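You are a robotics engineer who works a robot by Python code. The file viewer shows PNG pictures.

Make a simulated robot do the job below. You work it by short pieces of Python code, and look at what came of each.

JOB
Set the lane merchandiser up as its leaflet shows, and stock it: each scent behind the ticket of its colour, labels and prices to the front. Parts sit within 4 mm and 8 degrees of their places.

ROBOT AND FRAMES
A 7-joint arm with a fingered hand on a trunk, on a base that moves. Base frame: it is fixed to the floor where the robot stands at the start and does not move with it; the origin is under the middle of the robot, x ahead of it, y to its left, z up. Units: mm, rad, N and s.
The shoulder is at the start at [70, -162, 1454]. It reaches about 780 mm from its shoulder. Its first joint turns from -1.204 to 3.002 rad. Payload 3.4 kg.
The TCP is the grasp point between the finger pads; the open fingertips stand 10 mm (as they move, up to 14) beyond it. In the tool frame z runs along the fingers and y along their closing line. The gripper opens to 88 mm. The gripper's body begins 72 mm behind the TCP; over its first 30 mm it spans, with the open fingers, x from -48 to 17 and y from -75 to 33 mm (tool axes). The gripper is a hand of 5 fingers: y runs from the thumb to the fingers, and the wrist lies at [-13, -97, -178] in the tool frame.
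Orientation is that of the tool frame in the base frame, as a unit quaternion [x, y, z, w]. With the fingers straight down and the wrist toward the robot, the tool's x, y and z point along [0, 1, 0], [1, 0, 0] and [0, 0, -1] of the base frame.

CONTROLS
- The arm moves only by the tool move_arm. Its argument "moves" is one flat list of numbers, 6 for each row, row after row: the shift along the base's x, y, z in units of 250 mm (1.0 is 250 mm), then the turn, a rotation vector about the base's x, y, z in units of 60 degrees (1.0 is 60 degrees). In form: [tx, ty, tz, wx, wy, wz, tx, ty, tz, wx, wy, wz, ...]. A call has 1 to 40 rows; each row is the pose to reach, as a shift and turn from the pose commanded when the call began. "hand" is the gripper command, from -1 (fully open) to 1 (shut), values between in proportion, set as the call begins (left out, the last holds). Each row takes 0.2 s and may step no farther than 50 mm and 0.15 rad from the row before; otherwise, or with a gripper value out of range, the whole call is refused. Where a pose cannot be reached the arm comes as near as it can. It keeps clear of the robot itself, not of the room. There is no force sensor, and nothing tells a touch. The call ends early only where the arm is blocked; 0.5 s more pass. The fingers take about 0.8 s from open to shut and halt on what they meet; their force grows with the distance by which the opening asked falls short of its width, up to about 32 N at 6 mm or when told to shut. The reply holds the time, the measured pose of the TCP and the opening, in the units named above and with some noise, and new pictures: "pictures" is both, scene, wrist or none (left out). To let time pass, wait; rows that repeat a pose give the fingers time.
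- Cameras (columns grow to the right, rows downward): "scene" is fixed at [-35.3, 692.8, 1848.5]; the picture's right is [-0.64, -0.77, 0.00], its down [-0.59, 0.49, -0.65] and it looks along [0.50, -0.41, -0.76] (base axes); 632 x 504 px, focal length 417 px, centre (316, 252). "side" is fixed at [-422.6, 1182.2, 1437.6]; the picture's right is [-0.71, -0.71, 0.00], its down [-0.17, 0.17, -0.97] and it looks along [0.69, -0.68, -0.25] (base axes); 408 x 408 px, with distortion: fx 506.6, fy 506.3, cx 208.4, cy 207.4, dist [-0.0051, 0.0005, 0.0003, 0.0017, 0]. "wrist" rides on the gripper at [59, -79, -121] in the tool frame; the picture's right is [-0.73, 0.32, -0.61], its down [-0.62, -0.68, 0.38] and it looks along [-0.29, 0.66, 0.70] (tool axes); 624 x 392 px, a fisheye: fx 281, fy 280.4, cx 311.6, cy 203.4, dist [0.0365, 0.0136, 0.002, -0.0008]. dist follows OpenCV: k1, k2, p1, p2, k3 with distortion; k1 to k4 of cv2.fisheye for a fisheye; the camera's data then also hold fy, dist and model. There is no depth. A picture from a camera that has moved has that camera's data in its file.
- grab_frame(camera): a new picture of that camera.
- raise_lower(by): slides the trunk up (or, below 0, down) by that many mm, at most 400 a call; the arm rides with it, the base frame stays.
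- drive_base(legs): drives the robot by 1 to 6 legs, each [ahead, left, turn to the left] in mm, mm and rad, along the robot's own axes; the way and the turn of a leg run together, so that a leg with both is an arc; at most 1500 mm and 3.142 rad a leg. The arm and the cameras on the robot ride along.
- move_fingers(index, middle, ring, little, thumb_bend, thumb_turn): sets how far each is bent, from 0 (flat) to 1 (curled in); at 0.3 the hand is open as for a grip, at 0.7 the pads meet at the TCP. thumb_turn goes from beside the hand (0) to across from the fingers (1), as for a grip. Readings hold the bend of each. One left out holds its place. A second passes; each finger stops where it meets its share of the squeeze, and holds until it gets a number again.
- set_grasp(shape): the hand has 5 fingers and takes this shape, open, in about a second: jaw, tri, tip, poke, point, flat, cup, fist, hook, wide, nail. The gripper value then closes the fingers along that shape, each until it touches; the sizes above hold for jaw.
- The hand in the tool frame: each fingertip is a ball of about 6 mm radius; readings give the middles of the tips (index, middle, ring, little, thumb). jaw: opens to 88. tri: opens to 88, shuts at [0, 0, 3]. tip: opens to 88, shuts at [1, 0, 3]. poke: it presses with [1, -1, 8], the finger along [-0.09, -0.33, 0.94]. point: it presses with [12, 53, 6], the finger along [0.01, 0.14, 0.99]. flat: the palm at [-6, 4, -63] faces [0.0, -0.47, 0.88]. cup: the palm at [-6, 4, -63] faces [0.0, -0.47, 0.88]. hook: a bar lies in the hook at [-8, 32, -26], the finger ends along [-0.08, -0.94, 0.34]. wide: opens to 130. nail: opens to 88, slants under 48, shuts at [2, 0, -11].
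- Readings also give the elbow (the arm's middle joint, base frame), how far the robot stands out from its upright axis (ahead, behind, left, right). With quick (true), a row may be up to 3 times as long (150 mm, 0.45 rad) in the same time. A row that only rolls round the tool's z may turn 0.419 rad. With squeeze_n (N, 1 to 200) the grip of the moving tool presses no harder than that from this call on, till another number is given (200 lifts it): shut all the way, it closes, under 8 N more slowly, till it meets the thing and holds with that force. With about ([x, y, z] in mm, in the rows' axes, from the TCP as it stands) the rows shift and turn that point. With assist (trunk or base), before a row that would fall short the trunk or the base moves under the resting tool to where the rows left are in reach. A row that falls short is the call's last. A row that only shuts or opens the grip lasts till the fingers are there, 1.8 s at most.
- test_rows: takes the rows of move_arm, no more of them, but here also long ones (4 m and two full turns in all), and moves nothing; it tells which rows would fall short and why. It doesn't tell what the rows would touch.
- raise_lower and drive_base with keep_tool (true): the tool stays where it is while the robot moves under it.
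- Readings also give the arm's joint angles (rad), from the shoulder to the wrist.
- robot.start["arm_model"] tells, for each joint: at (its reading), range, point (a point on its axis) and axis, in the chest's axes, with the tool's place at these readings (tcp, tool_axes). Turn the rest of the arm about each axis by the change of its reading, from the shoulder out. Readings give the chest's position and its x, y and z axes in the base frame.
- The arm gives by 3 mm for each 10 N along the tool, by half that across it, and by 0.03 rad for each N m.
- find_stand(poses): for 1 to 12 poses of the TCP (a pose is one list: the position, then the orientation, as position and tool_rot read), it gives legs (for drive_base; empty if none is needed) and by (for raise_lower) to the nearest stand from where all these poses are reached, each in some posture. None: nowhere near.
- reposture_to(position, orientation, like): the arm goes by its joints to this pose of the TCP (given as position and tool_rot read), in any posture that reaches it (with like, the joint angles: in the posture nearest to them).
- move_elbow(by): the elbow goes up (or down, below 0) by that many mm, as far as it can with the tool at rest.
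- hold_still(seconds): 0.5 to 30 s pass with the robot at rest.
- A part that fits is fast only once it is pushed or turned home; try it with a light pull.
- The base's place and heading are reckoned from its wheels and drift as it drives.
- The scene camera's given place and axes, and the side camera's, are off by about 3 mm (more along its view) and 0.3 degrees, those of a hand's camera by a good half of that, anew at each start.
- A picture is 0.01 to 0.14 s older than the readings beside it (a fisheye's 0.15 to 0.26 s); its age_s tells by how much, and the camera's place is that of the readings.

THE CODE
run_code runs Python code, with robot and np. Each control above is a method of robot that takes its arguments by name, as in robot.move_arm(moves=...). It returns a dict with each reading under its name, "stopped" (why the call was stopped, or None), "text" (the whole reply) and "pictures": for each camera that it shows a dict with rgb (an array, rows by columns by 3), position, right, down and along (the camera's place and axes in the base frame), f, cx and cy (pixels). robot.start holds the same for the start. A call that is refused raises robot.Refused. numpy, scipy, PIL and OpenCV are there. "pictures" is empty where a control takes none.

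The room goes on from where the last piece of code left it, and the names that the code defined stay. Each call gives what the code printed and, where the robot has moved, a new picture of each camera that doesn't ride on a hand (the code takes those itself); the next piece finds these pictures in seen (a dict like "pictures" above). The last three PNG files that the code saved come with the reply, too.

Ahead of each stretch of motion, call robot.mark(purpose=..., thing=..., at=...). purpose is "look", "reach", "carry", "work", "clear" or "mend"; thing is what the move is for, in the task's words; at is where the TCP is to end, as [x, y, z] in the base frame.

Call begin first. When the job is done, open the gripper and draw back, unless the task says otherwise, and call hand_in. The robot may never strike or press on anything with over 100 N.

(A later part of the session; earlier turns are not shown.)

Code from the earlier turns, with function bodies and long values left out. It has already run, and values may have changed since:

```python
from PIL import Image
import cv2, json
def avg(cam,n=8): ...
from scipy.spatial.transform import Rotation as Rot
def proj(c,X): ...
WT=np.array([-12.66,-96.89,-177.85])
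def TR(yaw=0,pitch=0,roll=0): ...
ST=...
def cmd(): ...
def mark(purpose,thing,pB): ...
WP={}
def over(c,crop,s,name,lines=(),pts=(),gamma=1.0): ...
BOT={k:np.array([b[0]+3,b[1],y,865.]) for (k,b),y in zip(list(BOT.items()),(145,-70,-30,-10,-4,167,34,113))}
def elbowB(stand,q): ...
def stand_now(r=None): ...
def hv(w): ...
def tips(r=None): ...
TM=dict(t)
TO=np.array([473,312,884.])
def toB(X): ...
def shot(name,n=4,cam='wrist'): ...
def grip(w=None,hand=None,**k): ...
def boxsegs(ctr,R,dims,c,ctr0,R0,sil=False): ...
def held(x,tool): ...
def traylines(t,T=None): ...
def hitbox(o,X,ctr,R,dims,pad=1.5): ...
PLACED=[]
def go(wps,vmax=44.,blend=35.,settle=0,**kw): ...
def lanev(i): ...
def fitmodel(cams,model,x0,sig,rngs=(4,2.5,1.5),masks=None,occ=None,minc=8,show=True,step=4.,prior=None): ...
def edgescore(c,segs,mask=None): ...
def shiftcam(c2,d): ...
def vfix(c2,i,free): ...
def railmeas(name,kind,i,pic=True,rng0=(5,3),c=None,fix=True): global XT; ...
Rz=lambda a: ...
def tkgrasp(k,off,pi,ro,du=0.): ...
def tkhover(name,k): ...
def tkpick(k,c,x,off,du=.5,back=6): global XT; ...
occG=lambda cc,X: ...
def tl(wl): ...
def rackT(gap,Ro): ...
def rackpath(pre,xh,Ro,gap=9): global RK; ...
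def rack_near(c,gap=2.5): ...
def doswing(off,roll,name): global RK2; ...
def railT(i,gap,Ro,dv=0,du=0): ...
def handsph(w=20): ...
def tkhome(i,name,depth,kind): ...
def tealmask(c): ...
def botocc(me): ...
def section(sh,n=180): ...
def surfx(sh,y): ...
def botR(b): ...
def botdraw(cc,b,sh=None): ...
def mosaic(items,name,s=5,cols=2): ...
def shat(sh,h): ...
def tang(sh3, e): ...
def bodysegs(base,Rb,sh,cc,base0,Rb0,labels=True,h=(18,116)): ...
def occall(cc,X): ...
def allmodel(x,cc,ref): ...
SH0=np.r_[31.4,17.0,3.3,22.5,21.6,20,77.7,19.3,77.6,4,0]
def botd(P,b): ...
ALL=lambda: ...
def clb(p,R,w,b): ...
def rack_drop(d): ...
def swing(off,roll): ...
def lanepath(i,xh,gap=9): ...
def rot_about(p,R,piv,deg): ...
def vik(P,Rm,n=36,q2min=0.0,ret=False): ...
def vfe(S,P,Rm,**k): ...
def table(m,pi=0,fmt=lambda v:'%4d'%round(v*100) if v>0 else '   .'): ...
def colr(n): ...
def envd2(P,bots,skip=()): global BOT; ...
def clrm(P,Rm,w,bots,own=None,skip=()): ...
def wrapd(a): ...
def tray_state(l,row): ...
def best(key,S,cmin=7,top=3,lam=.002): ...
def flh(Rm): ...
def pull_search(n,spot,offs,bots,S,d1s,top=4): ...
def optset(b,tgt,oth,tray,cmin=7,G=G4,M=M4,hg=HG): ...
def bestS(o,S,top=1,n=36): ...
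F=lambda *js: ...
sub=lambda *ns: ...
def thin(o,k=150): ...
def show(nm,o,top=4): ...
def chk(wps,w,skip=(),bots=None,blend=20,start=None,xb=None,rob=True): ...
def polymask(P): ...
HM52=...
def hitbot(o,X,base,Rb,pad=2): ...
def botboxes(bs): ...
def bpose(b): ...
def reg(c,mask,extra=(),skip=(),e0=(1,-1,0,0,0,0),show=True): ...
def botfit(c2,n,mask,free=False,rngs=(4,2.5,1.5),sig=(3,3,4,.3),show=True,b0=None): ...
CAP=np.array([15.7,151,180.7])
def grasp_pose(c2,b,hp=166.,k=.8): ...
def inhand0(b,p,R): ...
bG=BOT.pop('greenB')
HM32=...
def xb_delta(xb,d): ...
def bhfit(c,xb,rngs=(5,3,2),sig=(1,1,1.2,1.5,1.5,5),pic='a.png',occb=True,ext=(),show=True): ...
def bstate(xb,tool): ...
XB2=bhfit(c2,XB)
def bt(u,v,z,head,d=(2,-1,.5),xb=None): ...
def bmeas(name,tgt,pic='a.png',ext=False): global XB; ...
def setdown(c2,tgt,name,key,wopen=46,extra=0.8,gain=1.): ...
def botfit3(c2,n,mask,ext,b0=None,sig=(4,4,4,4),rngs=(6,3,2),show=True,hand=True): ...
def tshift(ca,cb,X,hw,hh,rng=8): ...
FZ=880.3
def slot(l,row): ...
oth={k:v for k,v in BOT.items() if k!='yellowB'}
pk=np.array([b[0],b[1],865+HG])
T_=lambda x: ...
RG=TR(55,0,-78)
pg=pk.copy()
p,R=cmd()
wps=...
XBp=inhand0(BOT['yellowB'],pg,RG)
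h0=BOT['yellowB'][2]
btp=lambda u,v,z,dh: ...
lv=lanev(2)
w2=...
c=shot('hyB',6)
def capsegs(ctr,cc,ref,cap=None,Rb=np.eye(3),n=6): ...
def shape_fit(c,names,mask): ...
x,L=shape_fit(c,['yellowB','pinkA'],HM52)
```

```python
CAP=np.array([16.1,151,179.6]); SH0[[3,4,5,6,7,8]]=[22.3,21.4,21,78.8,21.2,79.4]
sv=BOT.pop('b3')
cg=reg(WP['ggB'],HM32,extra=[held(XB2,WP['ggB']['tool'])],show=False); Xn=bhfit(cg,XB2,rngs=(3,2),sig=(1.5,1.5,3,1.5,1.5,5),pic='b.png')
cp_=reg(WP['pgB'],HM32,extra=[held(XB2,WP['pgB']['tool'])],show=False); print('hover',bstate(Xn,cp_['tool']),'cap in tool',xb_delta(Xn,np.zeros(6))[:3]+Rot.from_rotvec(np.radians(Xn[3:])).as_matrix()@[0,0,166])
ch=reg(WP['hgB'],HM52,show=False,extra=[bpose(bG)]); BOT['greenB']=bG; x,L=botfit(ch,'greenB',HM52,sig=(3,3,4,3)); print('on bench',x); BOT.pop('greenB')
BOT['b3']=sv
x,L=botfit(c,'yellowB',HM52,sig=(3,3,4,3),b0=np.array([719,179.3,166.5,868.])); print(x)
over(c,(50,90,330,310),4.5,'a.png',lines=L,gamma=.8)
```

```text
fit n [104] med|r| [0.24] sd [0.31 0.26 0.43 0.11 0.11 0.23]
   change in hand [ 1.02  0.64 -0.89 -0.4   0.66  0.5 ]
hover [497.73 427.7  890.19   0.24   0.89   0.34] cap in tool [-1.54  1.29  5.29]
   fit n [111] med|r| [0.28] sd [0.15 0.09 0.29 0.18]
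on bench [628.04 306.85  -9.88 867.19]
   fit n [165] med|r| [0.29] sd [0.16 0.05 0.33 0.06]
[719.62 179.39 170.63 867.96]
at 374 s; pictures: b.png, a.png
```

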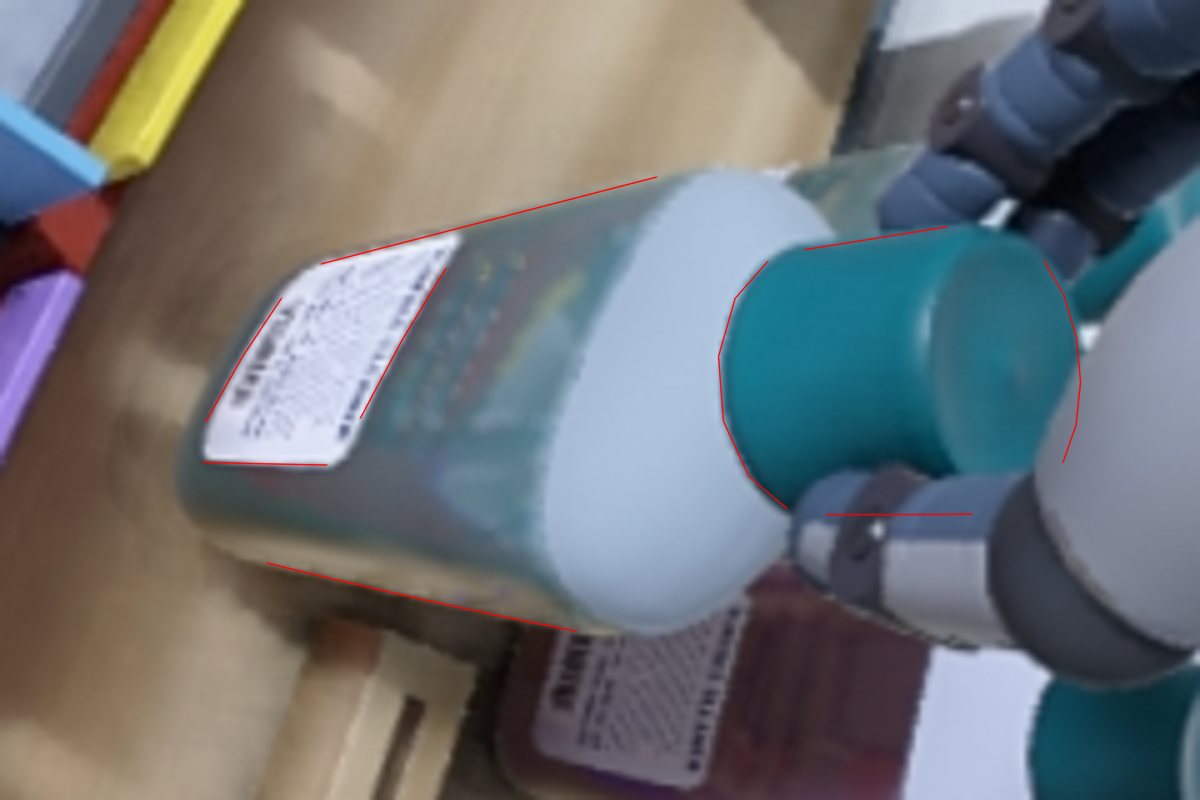

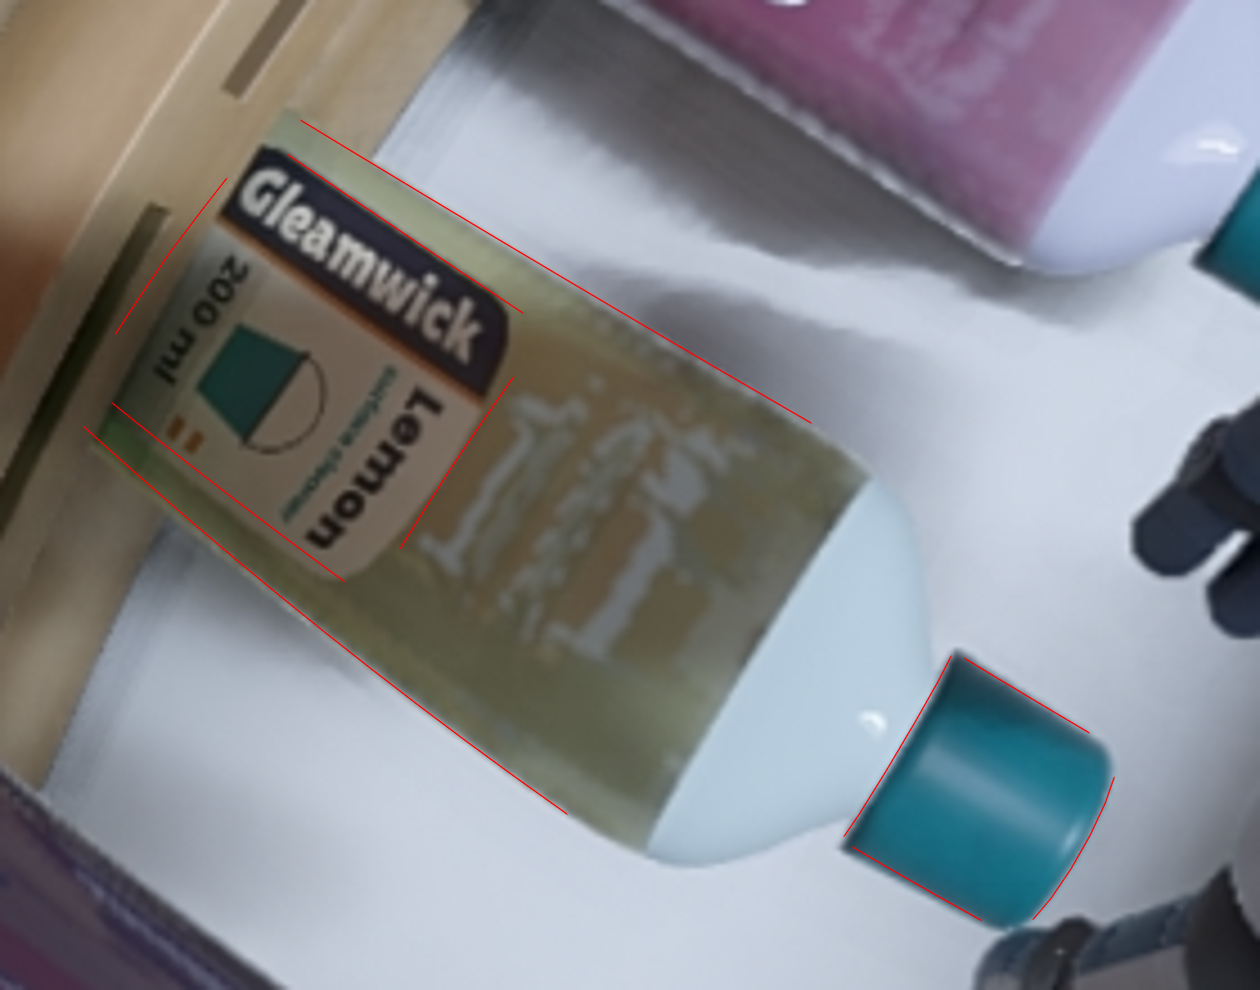

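```python
def rectify(c,b,hs,ys,s=6):
    base=bpose(b)[0]; e=(base-c['position'])[:2]; e/=np.linalg.norm(e); n=np.array([-e[1],e[0],0])
    H,Y=np.meshgrid(np.arange(hs[1],hs[0],-1/s),np.arange(ys[1],ys[0],-1/s),indexing='ij')
    uv=proj(c,base+Y[...,None]*n+H[...,None]*np.array([0,0,1.])).astype(np.float32)
    im=cv2.remap(c['rgb'].astype(np.float32),uv[...,0],uv[...,1],cv2.INTER_CUBIC); im=np.clip(255*(np.clip(im,0,255)/255)**.8,0,255).astype(np.uint8).copy()
    for h in range(int(np.ceil(hs[0]/10))*10,int(hs[1])+1,10):
        y=int((hs[1]-h)*s); cv2.line(im,(0,y),(14,y),(255,0,0),1); cv2.line(im,(im.shape[1]//2-5,y),(im.shape[1]//2+5,y),(255,0,0),1); cv2.putText(im,str(h),(16,y+4),0,.4,(255,0,0),1)
    for y_ in range(int(np.ceil(ys[0]/5))*5,int(ys[1])+1,5):
        x_=int((ys[1]-y_)*s); cv2.line(im,(x_,0),(x_,10 if y_%10 else 20),(255,0,0),1)
    return im,np.linalg.norm((base-c['position'])[:2])
i1,d1=rectify(c,np.array([719.6,179.3,168,868.]),(110,190),(-40,40),s=10); i2,d2=rectify(c,np.array([733.5,284.8,0,868.]),(110,190),(-40,40),s=10)
Image.fromarray(np.hstack([i1,i2])).save('a.png'); print(d1,d2,c['position'])
```

```text
187.19344532790322 212.29469584270961 [ 534.9   209.78 1011.61]
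at 374 s; pictures: a.png
```

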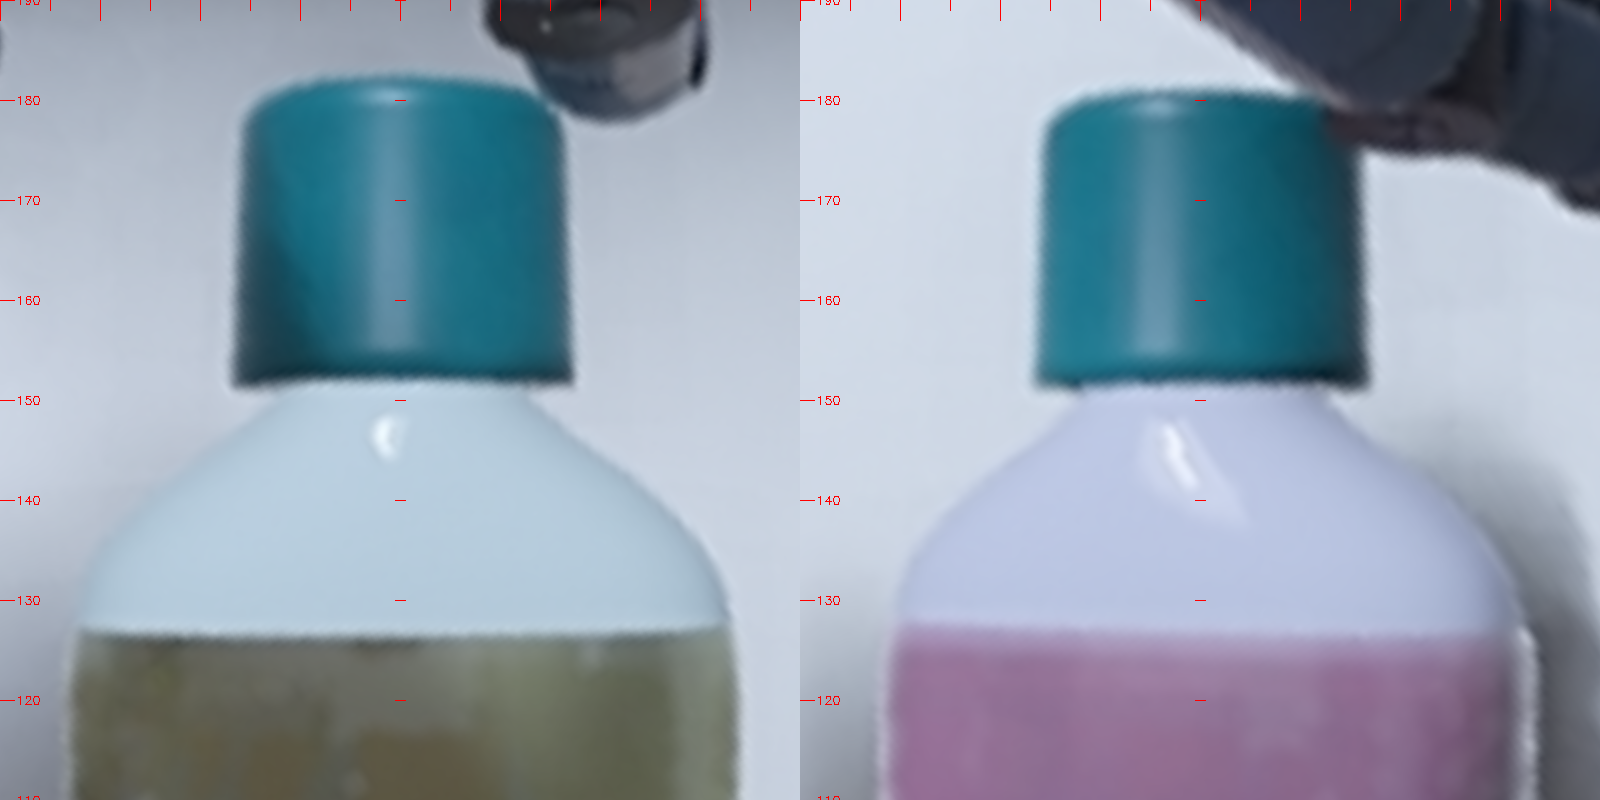

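```python
from scipy.spatial import ConvexHull
CAPP=np.array([16.65,15.6,151.2,179.8,3.])
def capcloud(cp):
    rb,rt,z0,z1,k=cp; pr=[(rb,z0)]+[(rt-k+k*np.cos(a),z1-k+k*np.sin(a)) for a in np.linspace(0,np.pi/2,6)]
    t=np.linspace(0,2*np.pi,60,endpoint=False); return np.array([[r*np.cos(a),r*np.sin(a),z] for r,z in pr for a in t])
CC=capcloud(CAPP); _hc={}
def caphull(e):
    key=tuple(np.round(e,1))
    if key not in _hc:
        d=np.array([0,0,165.])-e; d/=np.linalg.norm(d); a=np.cross(d,[0,0,1.]); a/=np.linalg.norm(a); b=np.cross(d,a); Q=CC-e
        uv=np.c_[Q@a,Q@b]/(Q@d)[:,None]; V=list(ConvexHull(uv).vertices); keep=[V[0]]
        for i in V[1:]:
            if np.linalg.norm(uv[i]-uv[keep[-1]])*np.linalg.norm(e-[0,0,165])>4.2: keep.append(i)
        _hc[key]=keep
    return _hc[key]
def capsegs(ctr,cc,ref,cap=None,Rb=np.eye(3),n=6,Rb0=None):
    e=(Rb if Rb0 is None else Rb0).T@(cc['position']-ref)
    I=caphull(e); C_=CC if cap is None else capcloud(cap); P=C_[I]*[1.006,1.006,1]; P=ctr+P@Rb.T
    return [(P[i],P[(i+1)%len(P)]) for i in range(len(P))]
def capcent(cc,b):
    """offset in px between the teal blob's middle and the model's"""
    S=capsegs(bpose(b)[0],cc,bpose(b)[0]); uv=proj(cc,np.array([s[0] for s in S])); k=8; lo=np.floor(uv.min(0)-5).astype(int); hi=np.ceil(uv.max(0)+5).astype(int)
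    M=np.zeros(((hi[1]-lo[1])*k,(hi[0]-lo[0])*k),np.uint8); cv2.fillPoly(M,[(((uv-lo+.5)*k-.5)*16).round().astype(np.int32)],1,shift=4)
    return M,lo,hi
cs,cd=shot('s3',12,'scene'),shot('d3',12,'side')
def capfit(cams,b0,sig=(4,4,.01,4),masks=None,rngs=(2.5,1.5,1.25),show=True,n=None):
    occ=lambda cc,X:any(hitbot(cc['position'],X,*bpose(b),pad=3) for k,b in BOT.items() if k!=n)
    return fitmodel(cams,lambda x,cc,ref:capsegs(bpose(x)[0],cc,bpose(ref)[0]),b0,sig,rngs=rngs,masks=masks,step=2,show=show,occ=occ)
def capsegs_long(ctr,cc,ref):
    S=capsegs(ctr,cc,ref); return [(s[0],s[1],True) for s in S] if cc.get('model')!='fisheye' else S
def capfit(cams,b0,sig=(4,4,.01,4),masks=None,rngs=(2.5,1.5,1.25),show=True,n=None):
    occ=lambda cc,X:any(hitbot(cc['position'],X,*bpose(b),pad=3) for k,b in BOT.items() if k!=n)
    def model(x,cc,ref):
        S=capsegs(bpose(x)[0],cc,bpose(ref)[0]); o=[]
        for a,b in S:
            m=max(int(np.linalg.norm(CC[0]*0+b-a)//7),1) if False else 1
            o.append((a,b,True) if np.linalg.norm(b-a)<9 else (a,b))
        return o
    return fitmodel(cams,model,b0,sig,rngs=rngs,masks=masks,step=2,show=show,occ=occ)
for n in ('b3','purpleA','yellowA','greenA'):
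    x=capfit([cs,cd],BOT[n]+[0,0,0,2],n=n); print(n,x,BOT[n])
x=capfit([cs,cd],BOT['b3']+[0,0,0,2],n='b3',show=False)
mosaic([(cc,bpose(x)[0]+[0,0,110],28,36,botdraw(cc,x)) for cc in (cs,cd)],'b.png',s=12)
```

```text
fit n [28, 26] med|r| [0.11, 0.2] sd [0.31 0.29 0.01 0.37]
b3 [501.96 426.86   1.5  880.95] [499.8 428.2   1.5 880.3]
   fit n [21, 27] med|r| [0.17, 0.23] sd [0.29 0.26 0.01 0.33]
purpleA [460.86 534.3  147.03 865.31] [459.96 533.69 147.03 865.  ]
   fit n [27, 26] med|r| [0.12, 0.09] sd [0.37 0.24 0.01 0.34]
yellowA [689.82 511.25 -74.07 864.97] [689.54 511.22 -74.07 865.  ]
   fit n [27, 25] med|r| [0.2, 0.08] sd [0.44 0.38 0.01 0.39]
greenA [701.38 372.1  -31.43 864.73] [700.13 373.01 -31.43 865.  ]
at 374 s; pictures: b.png
```

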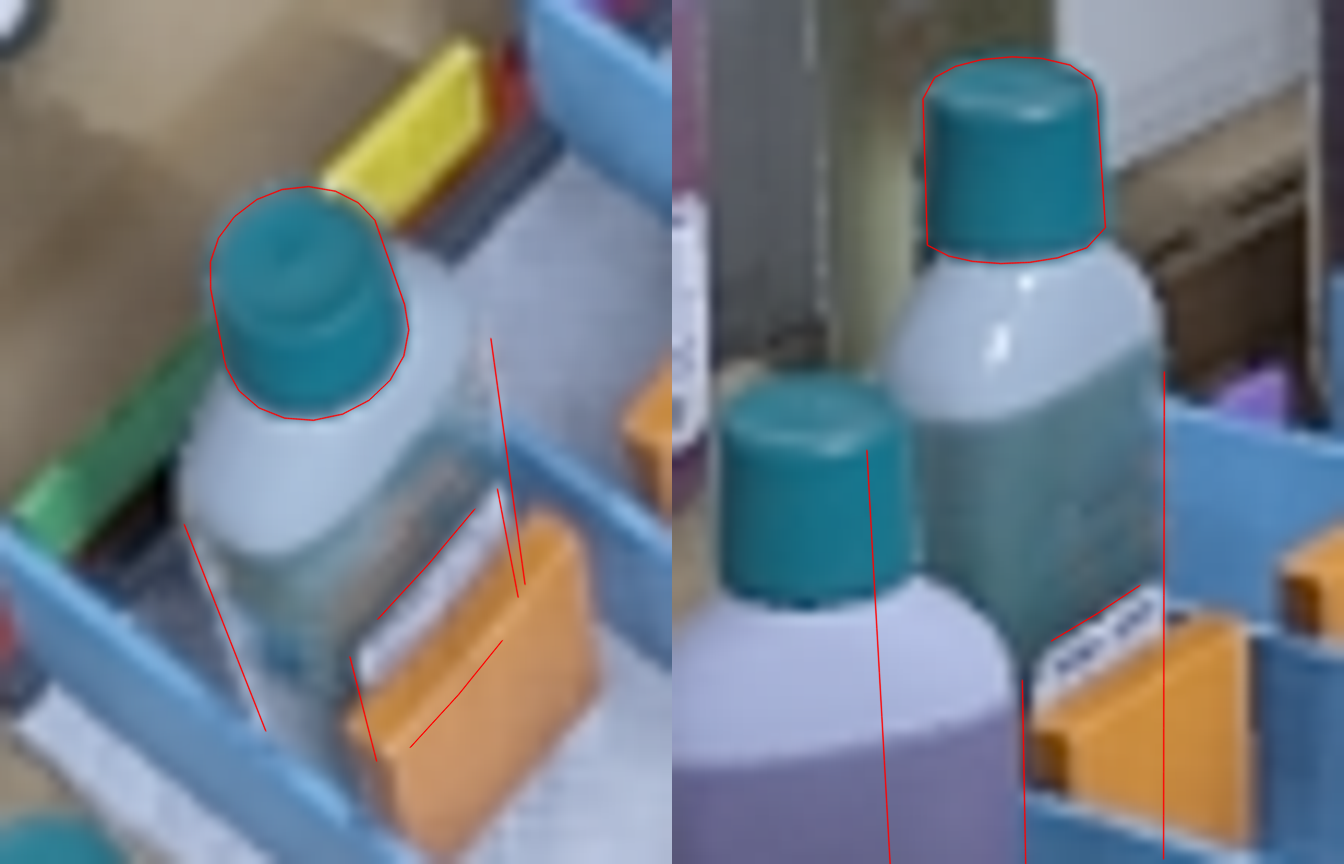

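```python
for b_ in PLACED: print(np.round(b_[0],1),np.round(b_[2],1))
def extreg(cc,hide=None,show=True,pic=None):
    o=cc['position']; S=[]
    for i,(ctr,R,d) in enumerate(PLACED):
        for s in boxsegs(ctr,R,d,cc,ctr,R,True):
            if min(s[0][2],s[1][2])>905 or abs(s[0][2]-s[1][2])>20: S.append((s[0],s[1],i))
    P0=np.array([s[:2] for s in S])
    def occ(c_,X):
        X=X-(X-o)/np.linalg.norm(X-o)*9
        return X[2]<903 or any(hitbot(o,X,*bpose(b),pad=4) for b in BOT.values()) or any(hitbox(o,X,*b_,pad=1) for b_ in PLACED) or (hide is not None and hide(o,X))
    ax=np.array([cc['right'],cc['down']])
    model=lambda e,c_,ref:[(p[0],p[1]) for p in P0+e@ax]
    e=fitmodel([cc],model,np.zeros(2),(3,3),rngs=(2,1.5,1.25),occ=occ,step=2.5,show=show)
    d=dict(cc); d['position']=o-e@ax
    if show: print('   shift right/down',e)
    if pic:
        uv=proj(d,TO+[30,0,40]).round().astype(int); over(d,(uv[0]-80,uv[1]-70,uv[0]+80,uv[1]+70),8,pic,lines=[[p[0],p[1]] for p in P0],gamma=.8)
    return d
cs2,cd2=extreg(cs,pic='a.png'),extreg(cd,pic='b.png')
for n in ('b3','purpleA','yellowA','greenA'):
    x=capfit([cs2,cd2],BOT[n]+[0,0,0,2],n=n,show=False); print(n,x,BOT[n])
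```

```text
[488.8 155.5 914.8] [150.4   3.9  61.5]
[488.8 233.8 914.8] [150.4   3.9  61.5]
[488.8 312.  914.8] [150.4   3.9  61.5]
[488.8 390.2 914.8] [150.4   3.9  61.5]
[488.8 468.5 914.8] [150.4   3.9  61.5]
[473.  351.1 919.7] [56.1 10.3 71.4]
[473.  272.9 919.5] [55.4 10.1 71. ]
[473.  194.6 919. ] [54.8 10.  70. ]
[473.  429.4 919. ] [54.8 10.  70. ]
[572.8 351.1 906.6] [56.   3.5 38.5]
[572.8 272.9 906.6] [56.   3.5 38.5]
[572.8 429.4 906.6] [56.   3.5 38.5]
[572.8 194.6 906.6] [56.   3.5 38.5]
   fit n [228] med|r| [0.17] sd [0.1  0.11]
   shift right/down [-0.34 -1.05]
   fit n [185] med|r| [0.23] sd [0.12 0.12]
   shift right/down [-0.28 -0.88]
b3 [501.21 427.33   1.5  880.3 ] [499.8 428.2   1.5 880.3]
purpleA [460.05 534.72 147.03 864.72] [459.96 533.69 147.03 865.  ]
yellowA [689.02 511.69 -74.07 864.33] [689.54 511.22 -74.07 865.  ]
greenA [700.65 372.52 -31.43 864.05] [700.13 373.01 -31.43 865.  ]
at 374 s; pictures: a.png, b.png
```

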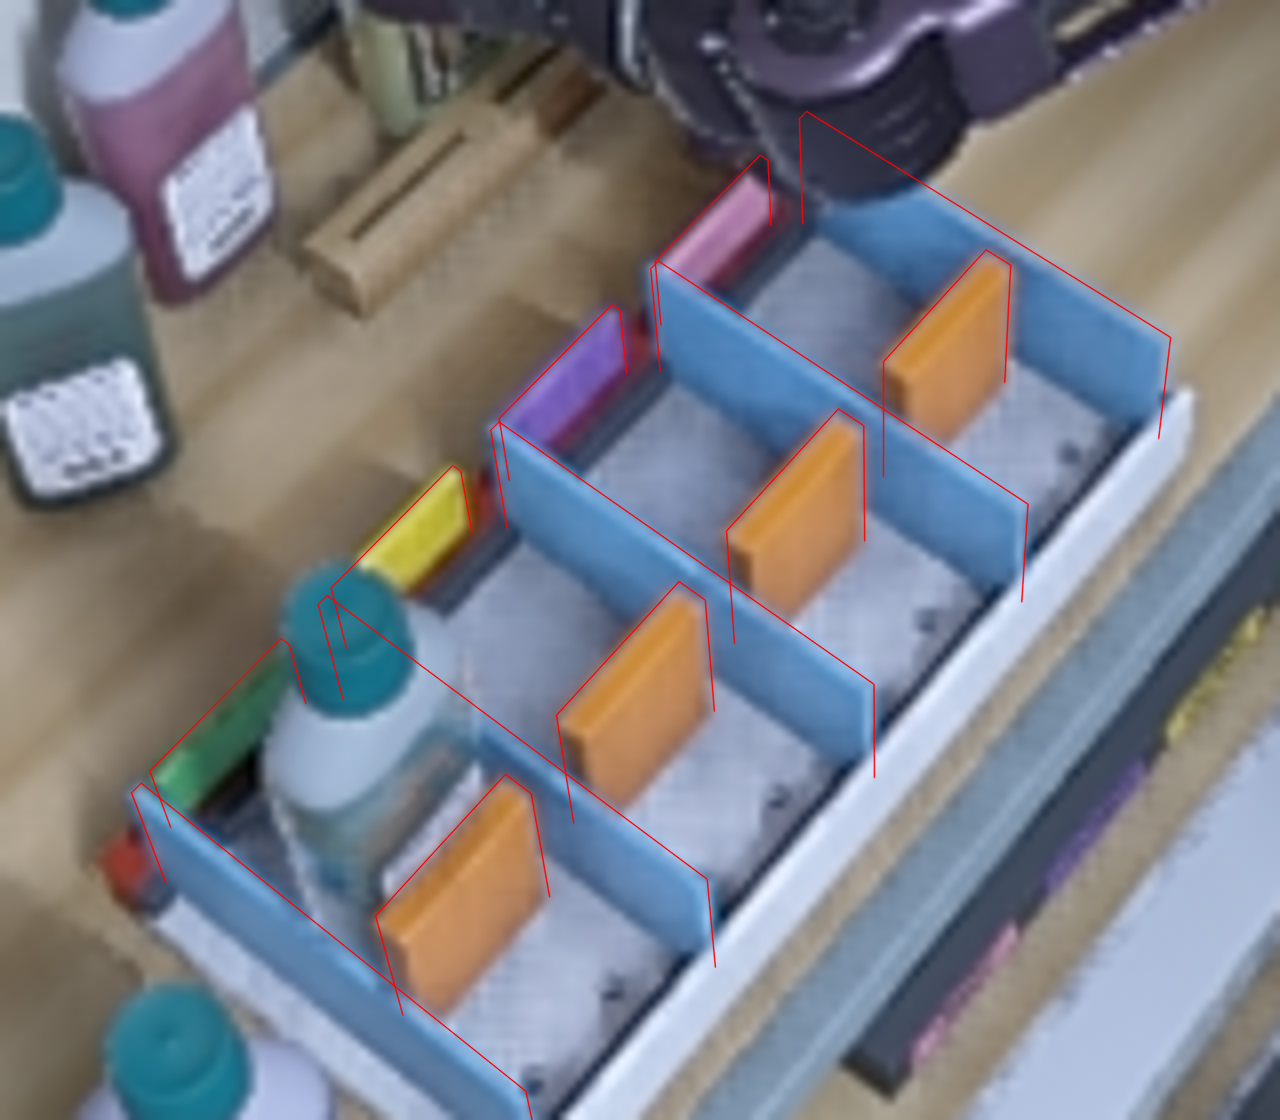

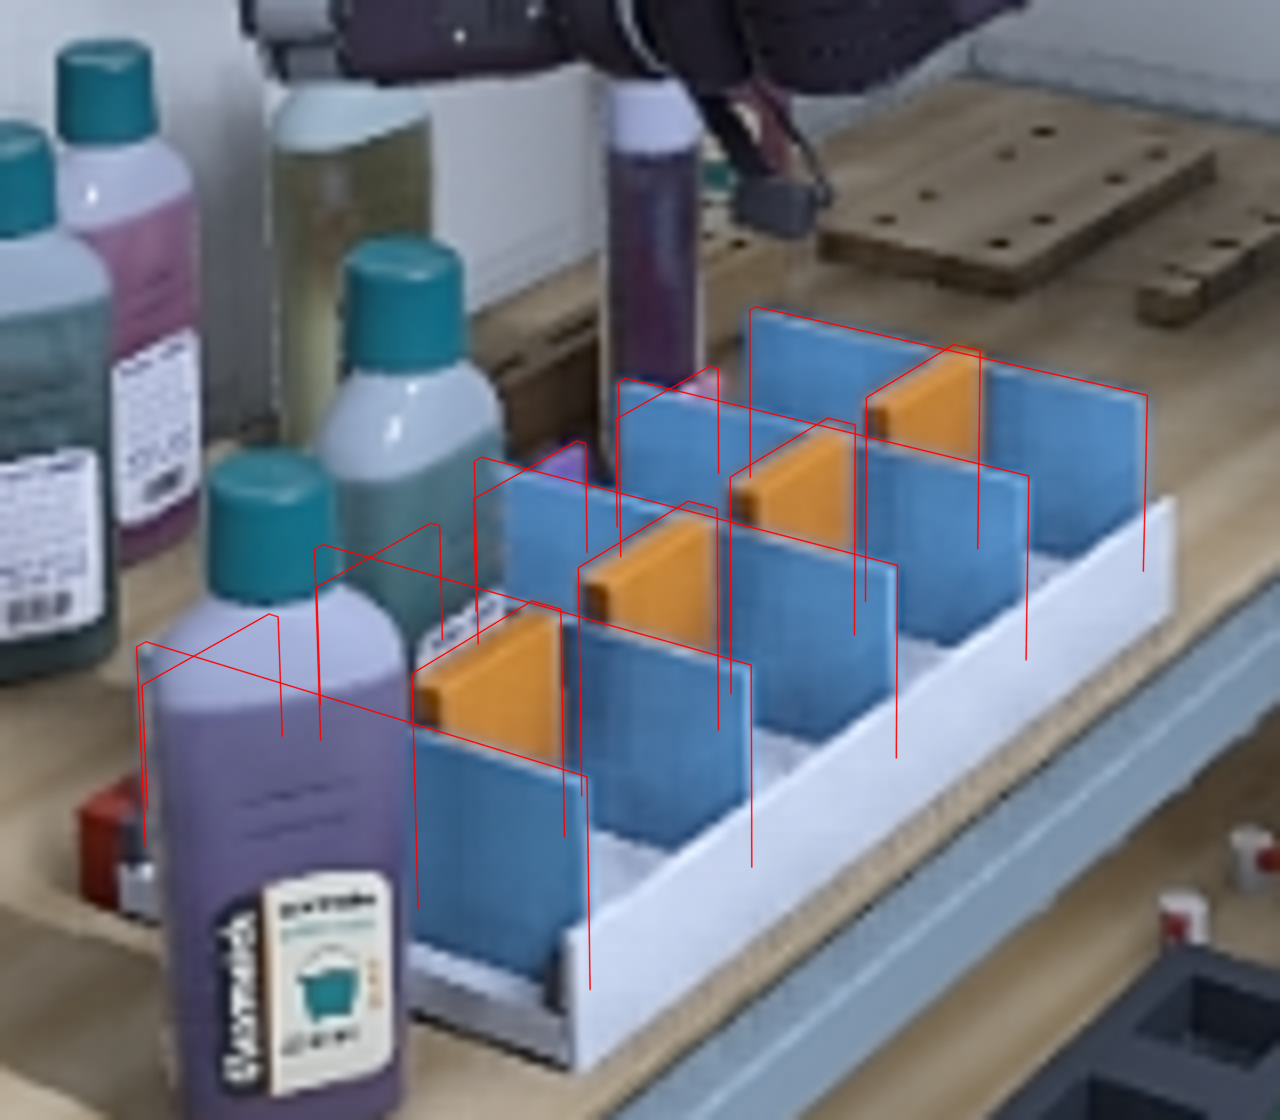

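```python
SB2,DB2=[{k:v for k,v in cc.items() if k not in('g','g2','rgb','cmd','last')} for cc in (cs2,cd2)]
def ext(n=8): return [dict(SB2,rgb=avg('scene',n)['rgb']),dict(DB2,rgb=avg('side',n)['rgb'])]
UB={'b':499.2,'f':537.0}; BOT['b3']=np.array([501.2,427.3,1.5,FZ])
def botfit(c2,n,mask,rngs=(4,2.5,1.5),sig=(3,3,4,.3),show=True,b0=None,ex=()):
    b0=BOT[n] if b0 is None else b0
    capm=lambda x,cc,ref:capsegs2(bpose(x)[0],cc,bpose(ref)[0]); bodm=lambda x,cc,ref:bodysegs(*bpose(x),SH0,cc,*bpose(ref))
    hid=handocc(c2['tool'],46)
    occ=lambda cc,X:any(hitbot(cc['position'],X,*bpose(b)) for k,b in BOT.items() if k!=n) or any(hitbox(cc['position'],X,*b_) for b_ in PLACED) or (cc.get('model')!='fisheye' and hid(cc['position'],X))
    tm=dict(tealmask(c2),k='cap'); x0=np.array(b0,float)
    x=fitmodel([tm],capm,x0,sig,rngs=rngs,masks=[mask],occ=occ,step=3,show=False,minc=30)
    x=fitmodel([c2]+list(ex),lambda x,cc,ref:capm(x,cc,ref)+bodm(x,cc,ref),x,sig,rngs=(2.5,1.5,1.25),masks=[mask]+[None]*len(ex),occ=occ,step=3,show=show,prior=x0)
    return x,[[s[0],s[1]] for s in capm(x,c2,x)+bodm(x,c2,x)]
def capsegs2(*a,**k): return [(p_,q_,True) if np.linalg.norm(q_-p_)<9 else (p_,q_) for p_,q_ in capsegs(*a,**k)]
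def handocc(tool,w):
    Sp=handsph(w); Pc=tool[0]+Sp[:,:3]@tool[1].T; q=np.array(ST['last']['joint angles']); E=elbowB(stand_now(),q); Wr=tool[0]+tool[1]@WT
    Pc=np.vstack([Pc,np.linspace(Wr,E,10)]); rr=np.r_[Sp[:,3]+4,np.full(10,58.)]
    def f(o,X):
        d=X-o; L_=np.linalg.norm(d); d=d/L_; t_=(Pc-o)@d
        return bool(((np.linalg.norm(Pc-o-t_[:,None]*d,axis=1)<rr)&(t_<L_+12)).any())
    return f
x,L=botfit(c,'yellowB',HM52,sig=(3,3,4,3),b0=np.array([718,179.3,170,868.])); print(x)
x2,_=botfit(c,'pinkA',HM52,sig=(3,3,4,3),b0=np.array([734,285,0,868.])); print(x2)
over(c,(50,90,330,310),4.5,'a.png',lines=L,gamma=.8)
```

```text
fit n [105] med|r| [0.23] sd [0.21 0.08 0.47 0.09]
[728.8  175.75 160.67 869.98]
   fit n [115] med|r| [0.28] sd [0.3  0.12 0.22 0.14]
[746.03 289.95   3.71 871.57]
at 374 s; pictures: a.png
```

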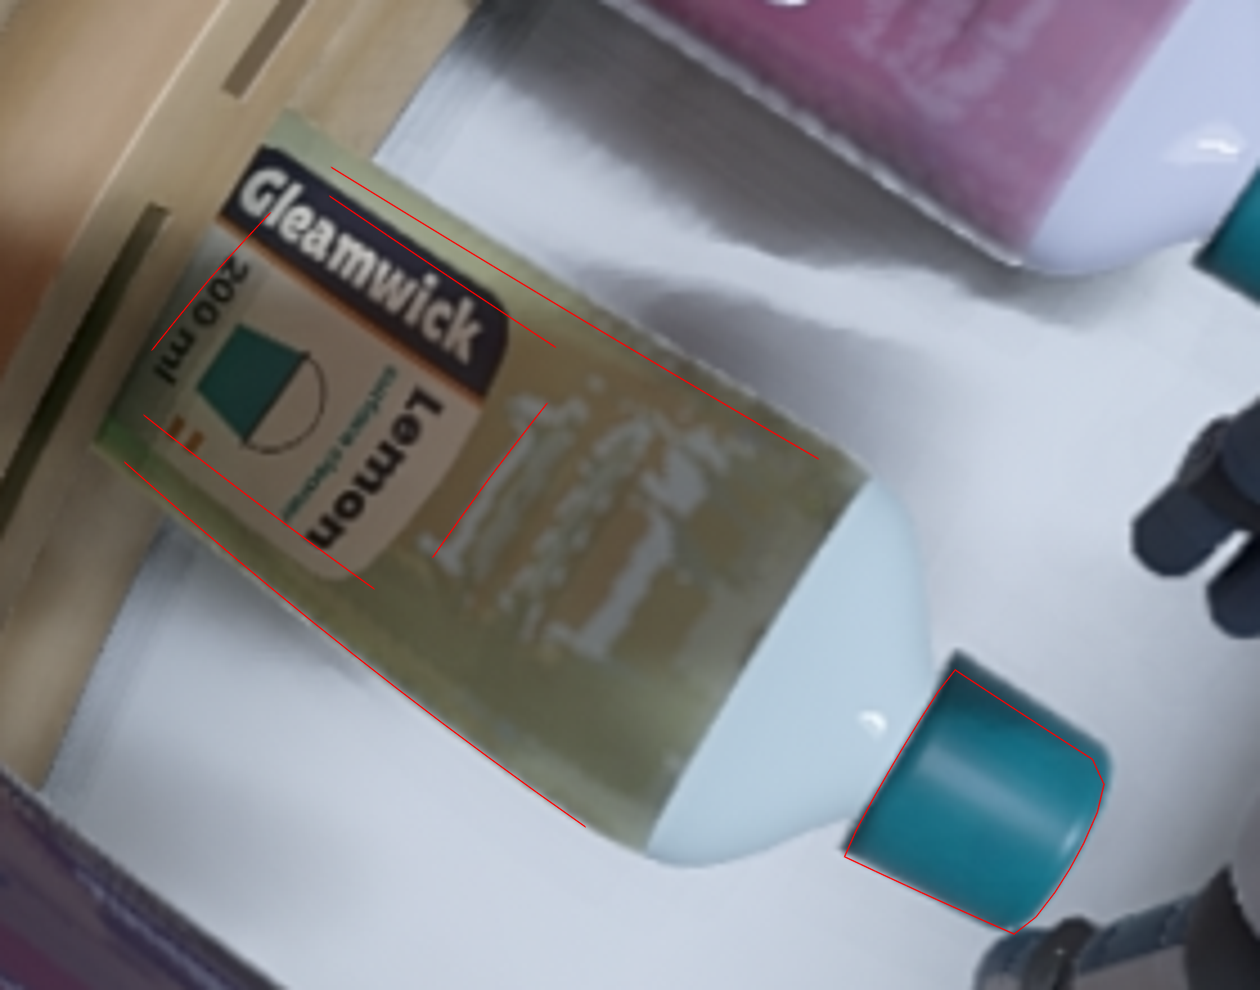

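```python
def botfit(c2,n,mask,rngs=(2.5,1.5,1.25),sig=(3,3,4,.3),show=True,b0=None,ex=(),grid=4):
    b0=np.array(BOT[n] if b0 is None else b0,float)
    capm=lambda x,cc,ref:capsegs2(bpose(x)[0],cc,bpose(ref)[0]); bodm=lambda x,cc,ref:bodysegs(*bpose(x),SH0,cc,*bpose(ref))
    hid=handocc(c2['tool'],46)
    occ=lambda cc,X:any(hitbot(cc['position'],X,*bpose(b)) for k,b in BOT.items() if k!=n) or any(hitbox(cc['position'],X,*b_) for b_ in PLACED) or (cc.get('model')!='fisheye' and hid(cc['position'],X))
    x=b0
    if grid:
        d=bpose(b0)[0]+[0,0,165]-c2['position']; d/=np.linalg.norm(d); a=np.cross(d,[0,0,1.]); a/=np.linalg.norm(a); b=np.cross(d,a)
        S_=np.array(capsegs(bpose(b0)[0],c2,bpose(b0)[0])); g=np.arange(-grid,grid+.1,1.)
        t=max((i*a+j*b for i in g for j in g),key=lambda t:edgescore(c2,S_+t,mask))
        if sig[3]<1: t=t-d*t[2]/d[2]
        x=b0+[t[0],t[1],0,t[2]]
    x=fitmodel([c2]+list(ex),lambda x,cc,ref:capm(x,cc,ref)+bodm(x,cc,ref),x,sig,rngs=rngs,masks=[mask]+[None]*len(ex),occ=occ,step=3,show=show,prior=b0)
    return x,[[s[0],s[1]] for s in capm(x,c2,x)+bodm(x,c2,x)]
x,L=botfit(c,'yellowB',HM52,sig=(3,3,4,3),b0=np.array([718,179.3,170,868.])); print(x)
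x2,L2_=botfit(c,'pinkA',HM52,sig=(3,3,4,3),b0=np.array([734,285,0,868.])); print(x2)
over(c,(50,0,390,310),4,'a.png',lines=L+L2_,gamma=.8)
```

```text
fit n [158] med|r| [0.21] sd [0.15 0.04 0.31 0.08]
[719.34 179.44 170.88 867.92]
   fit n [176] med|r| [0.13] sd [0.17 0.07 0.16 0.1 ]
[733.53 284.81  -0.07 868.31]
at 374 s; pictures: a.png
```

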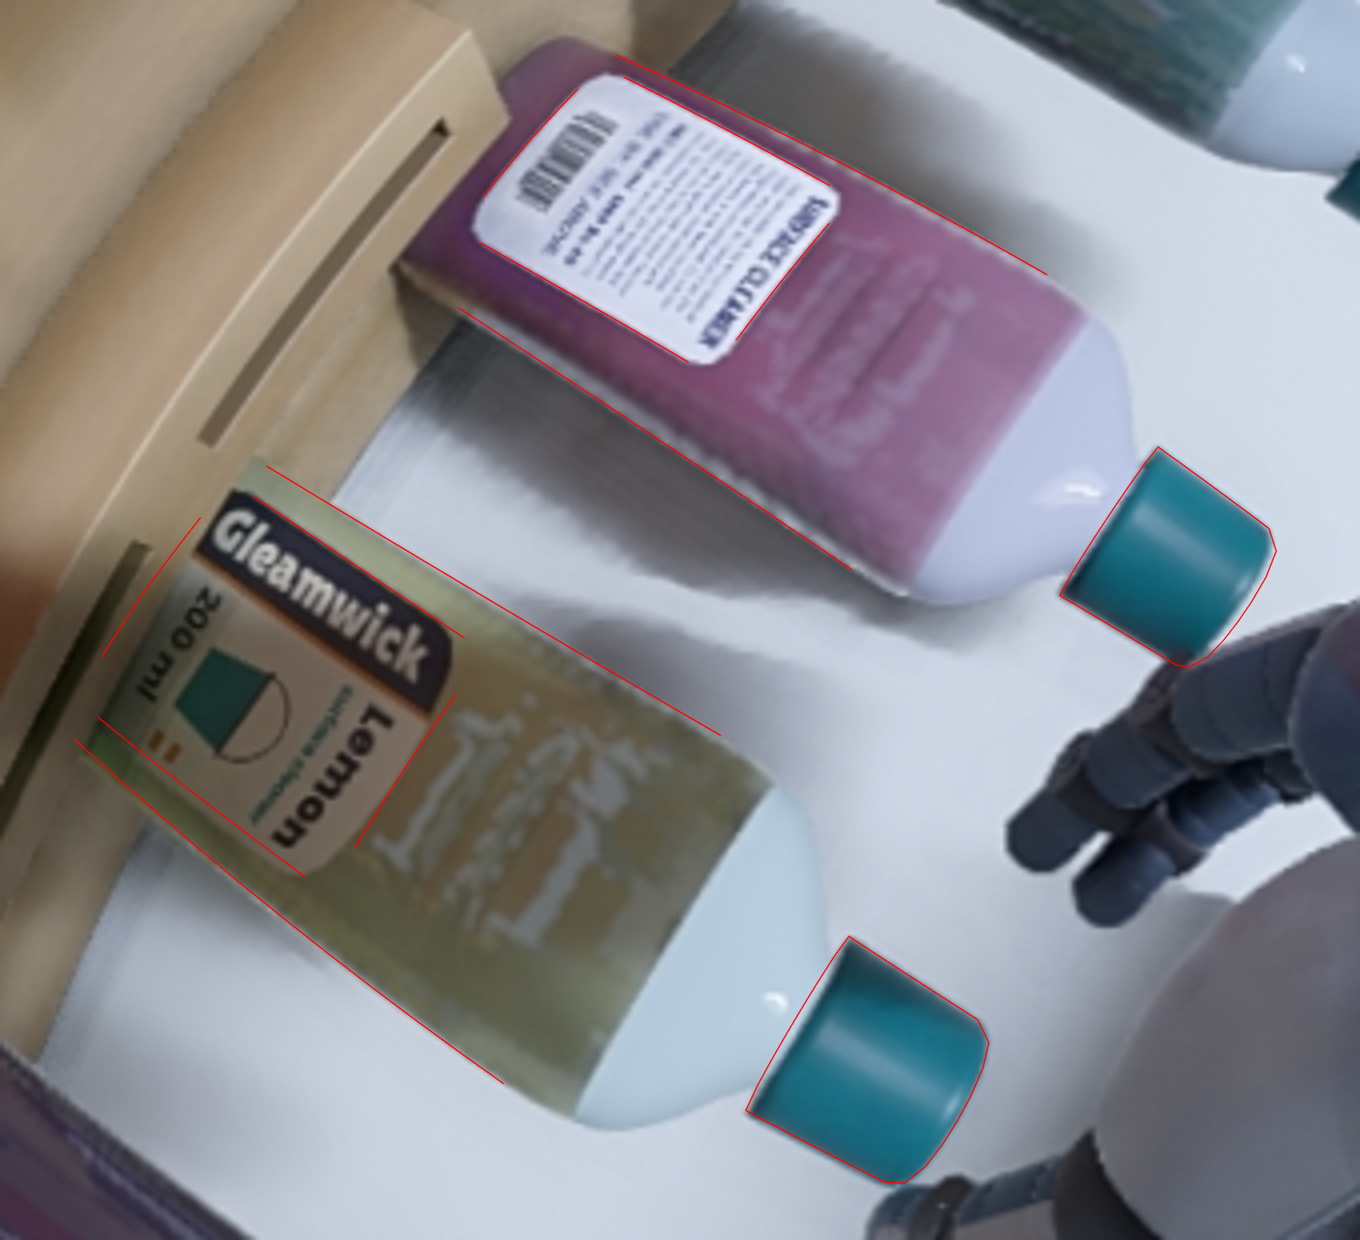

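```python
bY=np.array([718.4,179.6,170.5,867.9])
p,R=grasp_pose(c,bY,hp=165.3,k=.6); print(p)
go([(p+R@[0,0,-14],R,14),(p,R,9)],blend=4)
grip(hand=1,squeeze_n=20)
XB=inhand0(bY,toB(ST['last']['position']),c['tool'][1]); BOT.pop('yellowB')
mark('carry','lemon bottle',[517.5,lanev(2),1049])
go([(p+[1,0,8],R,8),(p+[1,0,42],R,16)],blend=3,settle=1); tips()
c=shot('gyB',6)
def bhfit(c,xb,rngs=(3,2,1.5,1.25),sig=(1,1,1.2,1.5,1.5,5),pic='a.png',ext=(),show=True,grid=True):
    def pose(d): return held(xb_delta(xb,d),c['tool'])
    def capm(d,cc,ref): return capsegs2(pose(d)[0],cc,pose(ref)[0],Rb=pose(d)[1],Rb0=pose(ref)[1])
    def bodm(d,cc,ref): return bodysegs(*pose(d),SH0,cc,*pose(ref))
    hid=handocc(c['tool'],32)
    occ=lambda cc,X:any(hitbot(cc['position'],X,*bpose(b)) for k,b in BOT.items()) or any(hitbox(cc['position'],X,*b_,pad=3) for b_ in PLACED) or (cc.get('model')!='fisheye' and hid(cc['position'],X))
    d=np.zeros(6)
    if grid:
        g=np.arange(-3,3.1,1.5)
        d=max((np.array([i,j,k,0,0,0.]) for i in g for j in g for k in g),key=lambda d_:edgescore(c,capsegs(pose(d_)[0],c,pose(d)[0],Rb=pose(d_)[1],Rb0=pose(d)[1]),HM32)*(1-.002*d_@d_))
        g=np.arange(-2,2.1,.5)
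        d=max((d+[0,0,0,i,j,0] for i in g for j in g),key=lambda d_:edgescore(c,bodm(d_,c,d),HM32)*(1-.01*d_[3:]@d_[3:]))
    d=fitmodel([c]+list(ext),lambda x,cc,ref:capm(x,cc,ref)+bodm(x,cc,ref),d,sig,rngs=rngs,masks=[HM32]+[None]*len(ext),occ=occ,step=3,show=show,prior=np.zeros(6))
    if show: print('   change in hand',d)
    if pic:
        uv=proj(c,pose(d)[0]+[0,0,100]).round().astype(int)
        over(c,(max(uv[0]-130,0),max(uv[1]-115,0),uv[0]+150,uv[1]+115),4.5,pic,lines=[[s[0],s[1]] for s in capm(d,c,d)+bodm(d,c,d)],gamma=.8)
    return xb_delta(xb,d)
def capin(xb): return (xb[:3]+Rot.from_rotvec(np.radians(xb[3:])).as_matrix()@[0,0,166]).round(1)
XB=bhfit(c,XB,rngs=(2,1.5,1.25)); print(bstate(XB,c['tool']),capin(XB))
```

```text
[ 715.51  181.46 1032.48]
t 375.1 p [ 715.3  181.3 1033.1] err [-0.2 -0.2  0.6] rot err [0.25 0.19 0.23] grip 53.5 stopped None
   q [ 0.1   0.56 -0.46  1.36 -1.   -0.98  0.41] elbow [ 384.   -2. 1189.] chest [  78.  141. 1452.]
   tips [[6.9, 18.8, 2.6], [-6.7, 18.1, 2.4], [-21.0, -6.3, -50.4], [-30.6, -6.6, -56.3], [-0.1, -21.8, 3.6]] bend [0.58, 0.59, 0.98, 1.0, 0.56, 1.0] w 24.5
t 378.2 p [ 715.2  180.9 1076.3] err [-1.3 -0.6  1.8] rot err [0.28 0.26 0.25] grip 23.5 stopped None
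   q [ 0.07  0.62 -0.41  1.55 -0.88 -1.04  0.25] elbow [ 388.  -18. 1198.] chest [  79.  140. 1454.]
   tips [[6.8, 19.2, 3.5], [-5.4, 17.4, 1.9], [-20.7, -3.4, -54.8], [-31.1, -5.1, -58.6], [0.7, -22.5, 3.1]] bend [0.58, 0.59, 1.0, 1.0, 0.56, 1.0] w 23.5
   fit n [183] med|r| [0.24] sd [0.33 0.09 0.1  0.05 0.17 0.25]
   change in hand [-3.57  0.59  1.34 -1.05 -3.49  2.55]
[712.17 181.34 912.58 173.16   3.26  -1.56] [-3.7  1.3  6.5]
at 378 s; pictures: scene, side, a.png
```

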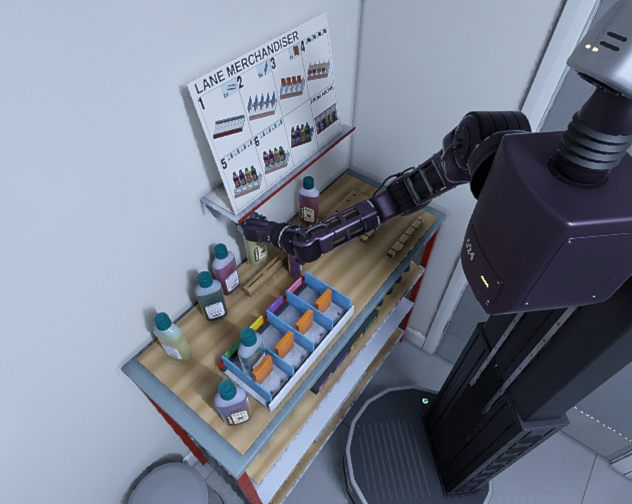

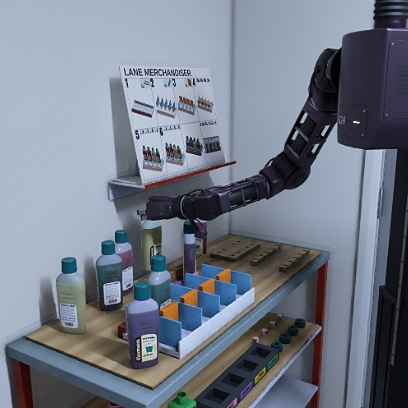

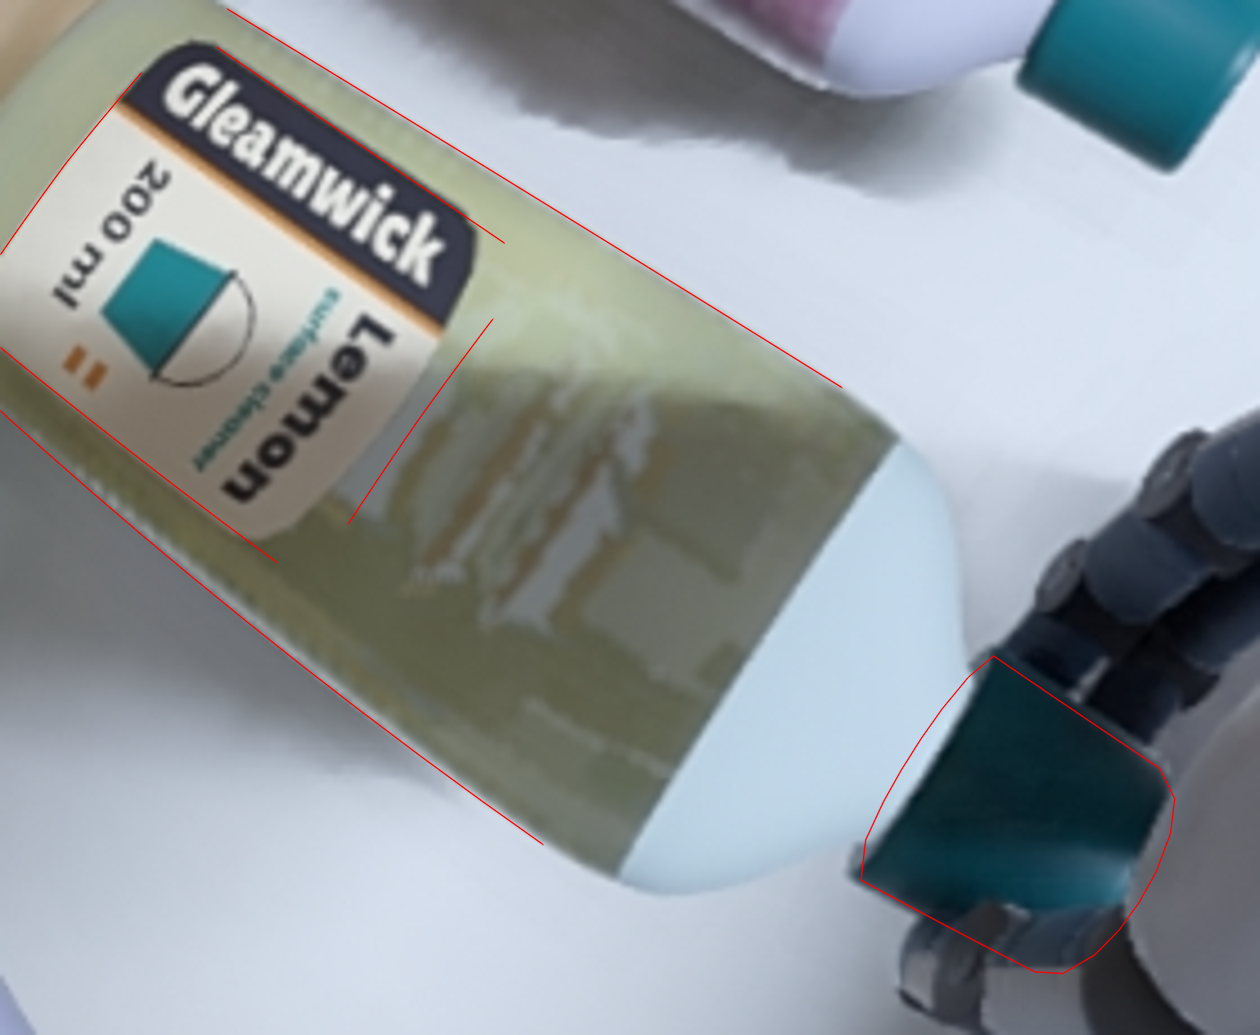

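```python
def capsegs(ctr,cc,ref,cap=None,Rb=np.eye(3),n=6,Rb0=None):
    e=(Rb if Rb0 is None else Rb0).T@(cc['position']-ref)
    I=caphull(e); C_=(CC if cap is None else capcloud(cap))*[1.006,1.006,1]; S=[]
    for i,j in zip(I,I[1:]+I[:1]):
        if e[2]<CAPP[2] and i<60 and j<60: i,j=(i+30)%60,(j+30)%60
        S.append((ctr+Rb@C_[i],ctr+Rb@C_[j]))
    return S
XB=inhand0(bY,np.array([715.3,181.3,1033.1]),WP['hyB']['tool'][1]); print(capin(XB))
XB=bhfit(c,XB,rngs=(2,1.5,1.25)); print(bstate(XB,c['tool']),capin(XB))
```

```text
[-1.5  0.4  3.3]
   fit n [166] med|r| [0.18] sd [0.24 0.08 0.08 0.05 0.13 0.29]
   change in hand [-3.46  0.59 -2.08 -1.51 -1.31  1.22]
[718.47 181.99 908.8  171.81   1.02  -1.71] [-0.2  1.3  7. ]
at 378 s; pictures: a.png
```

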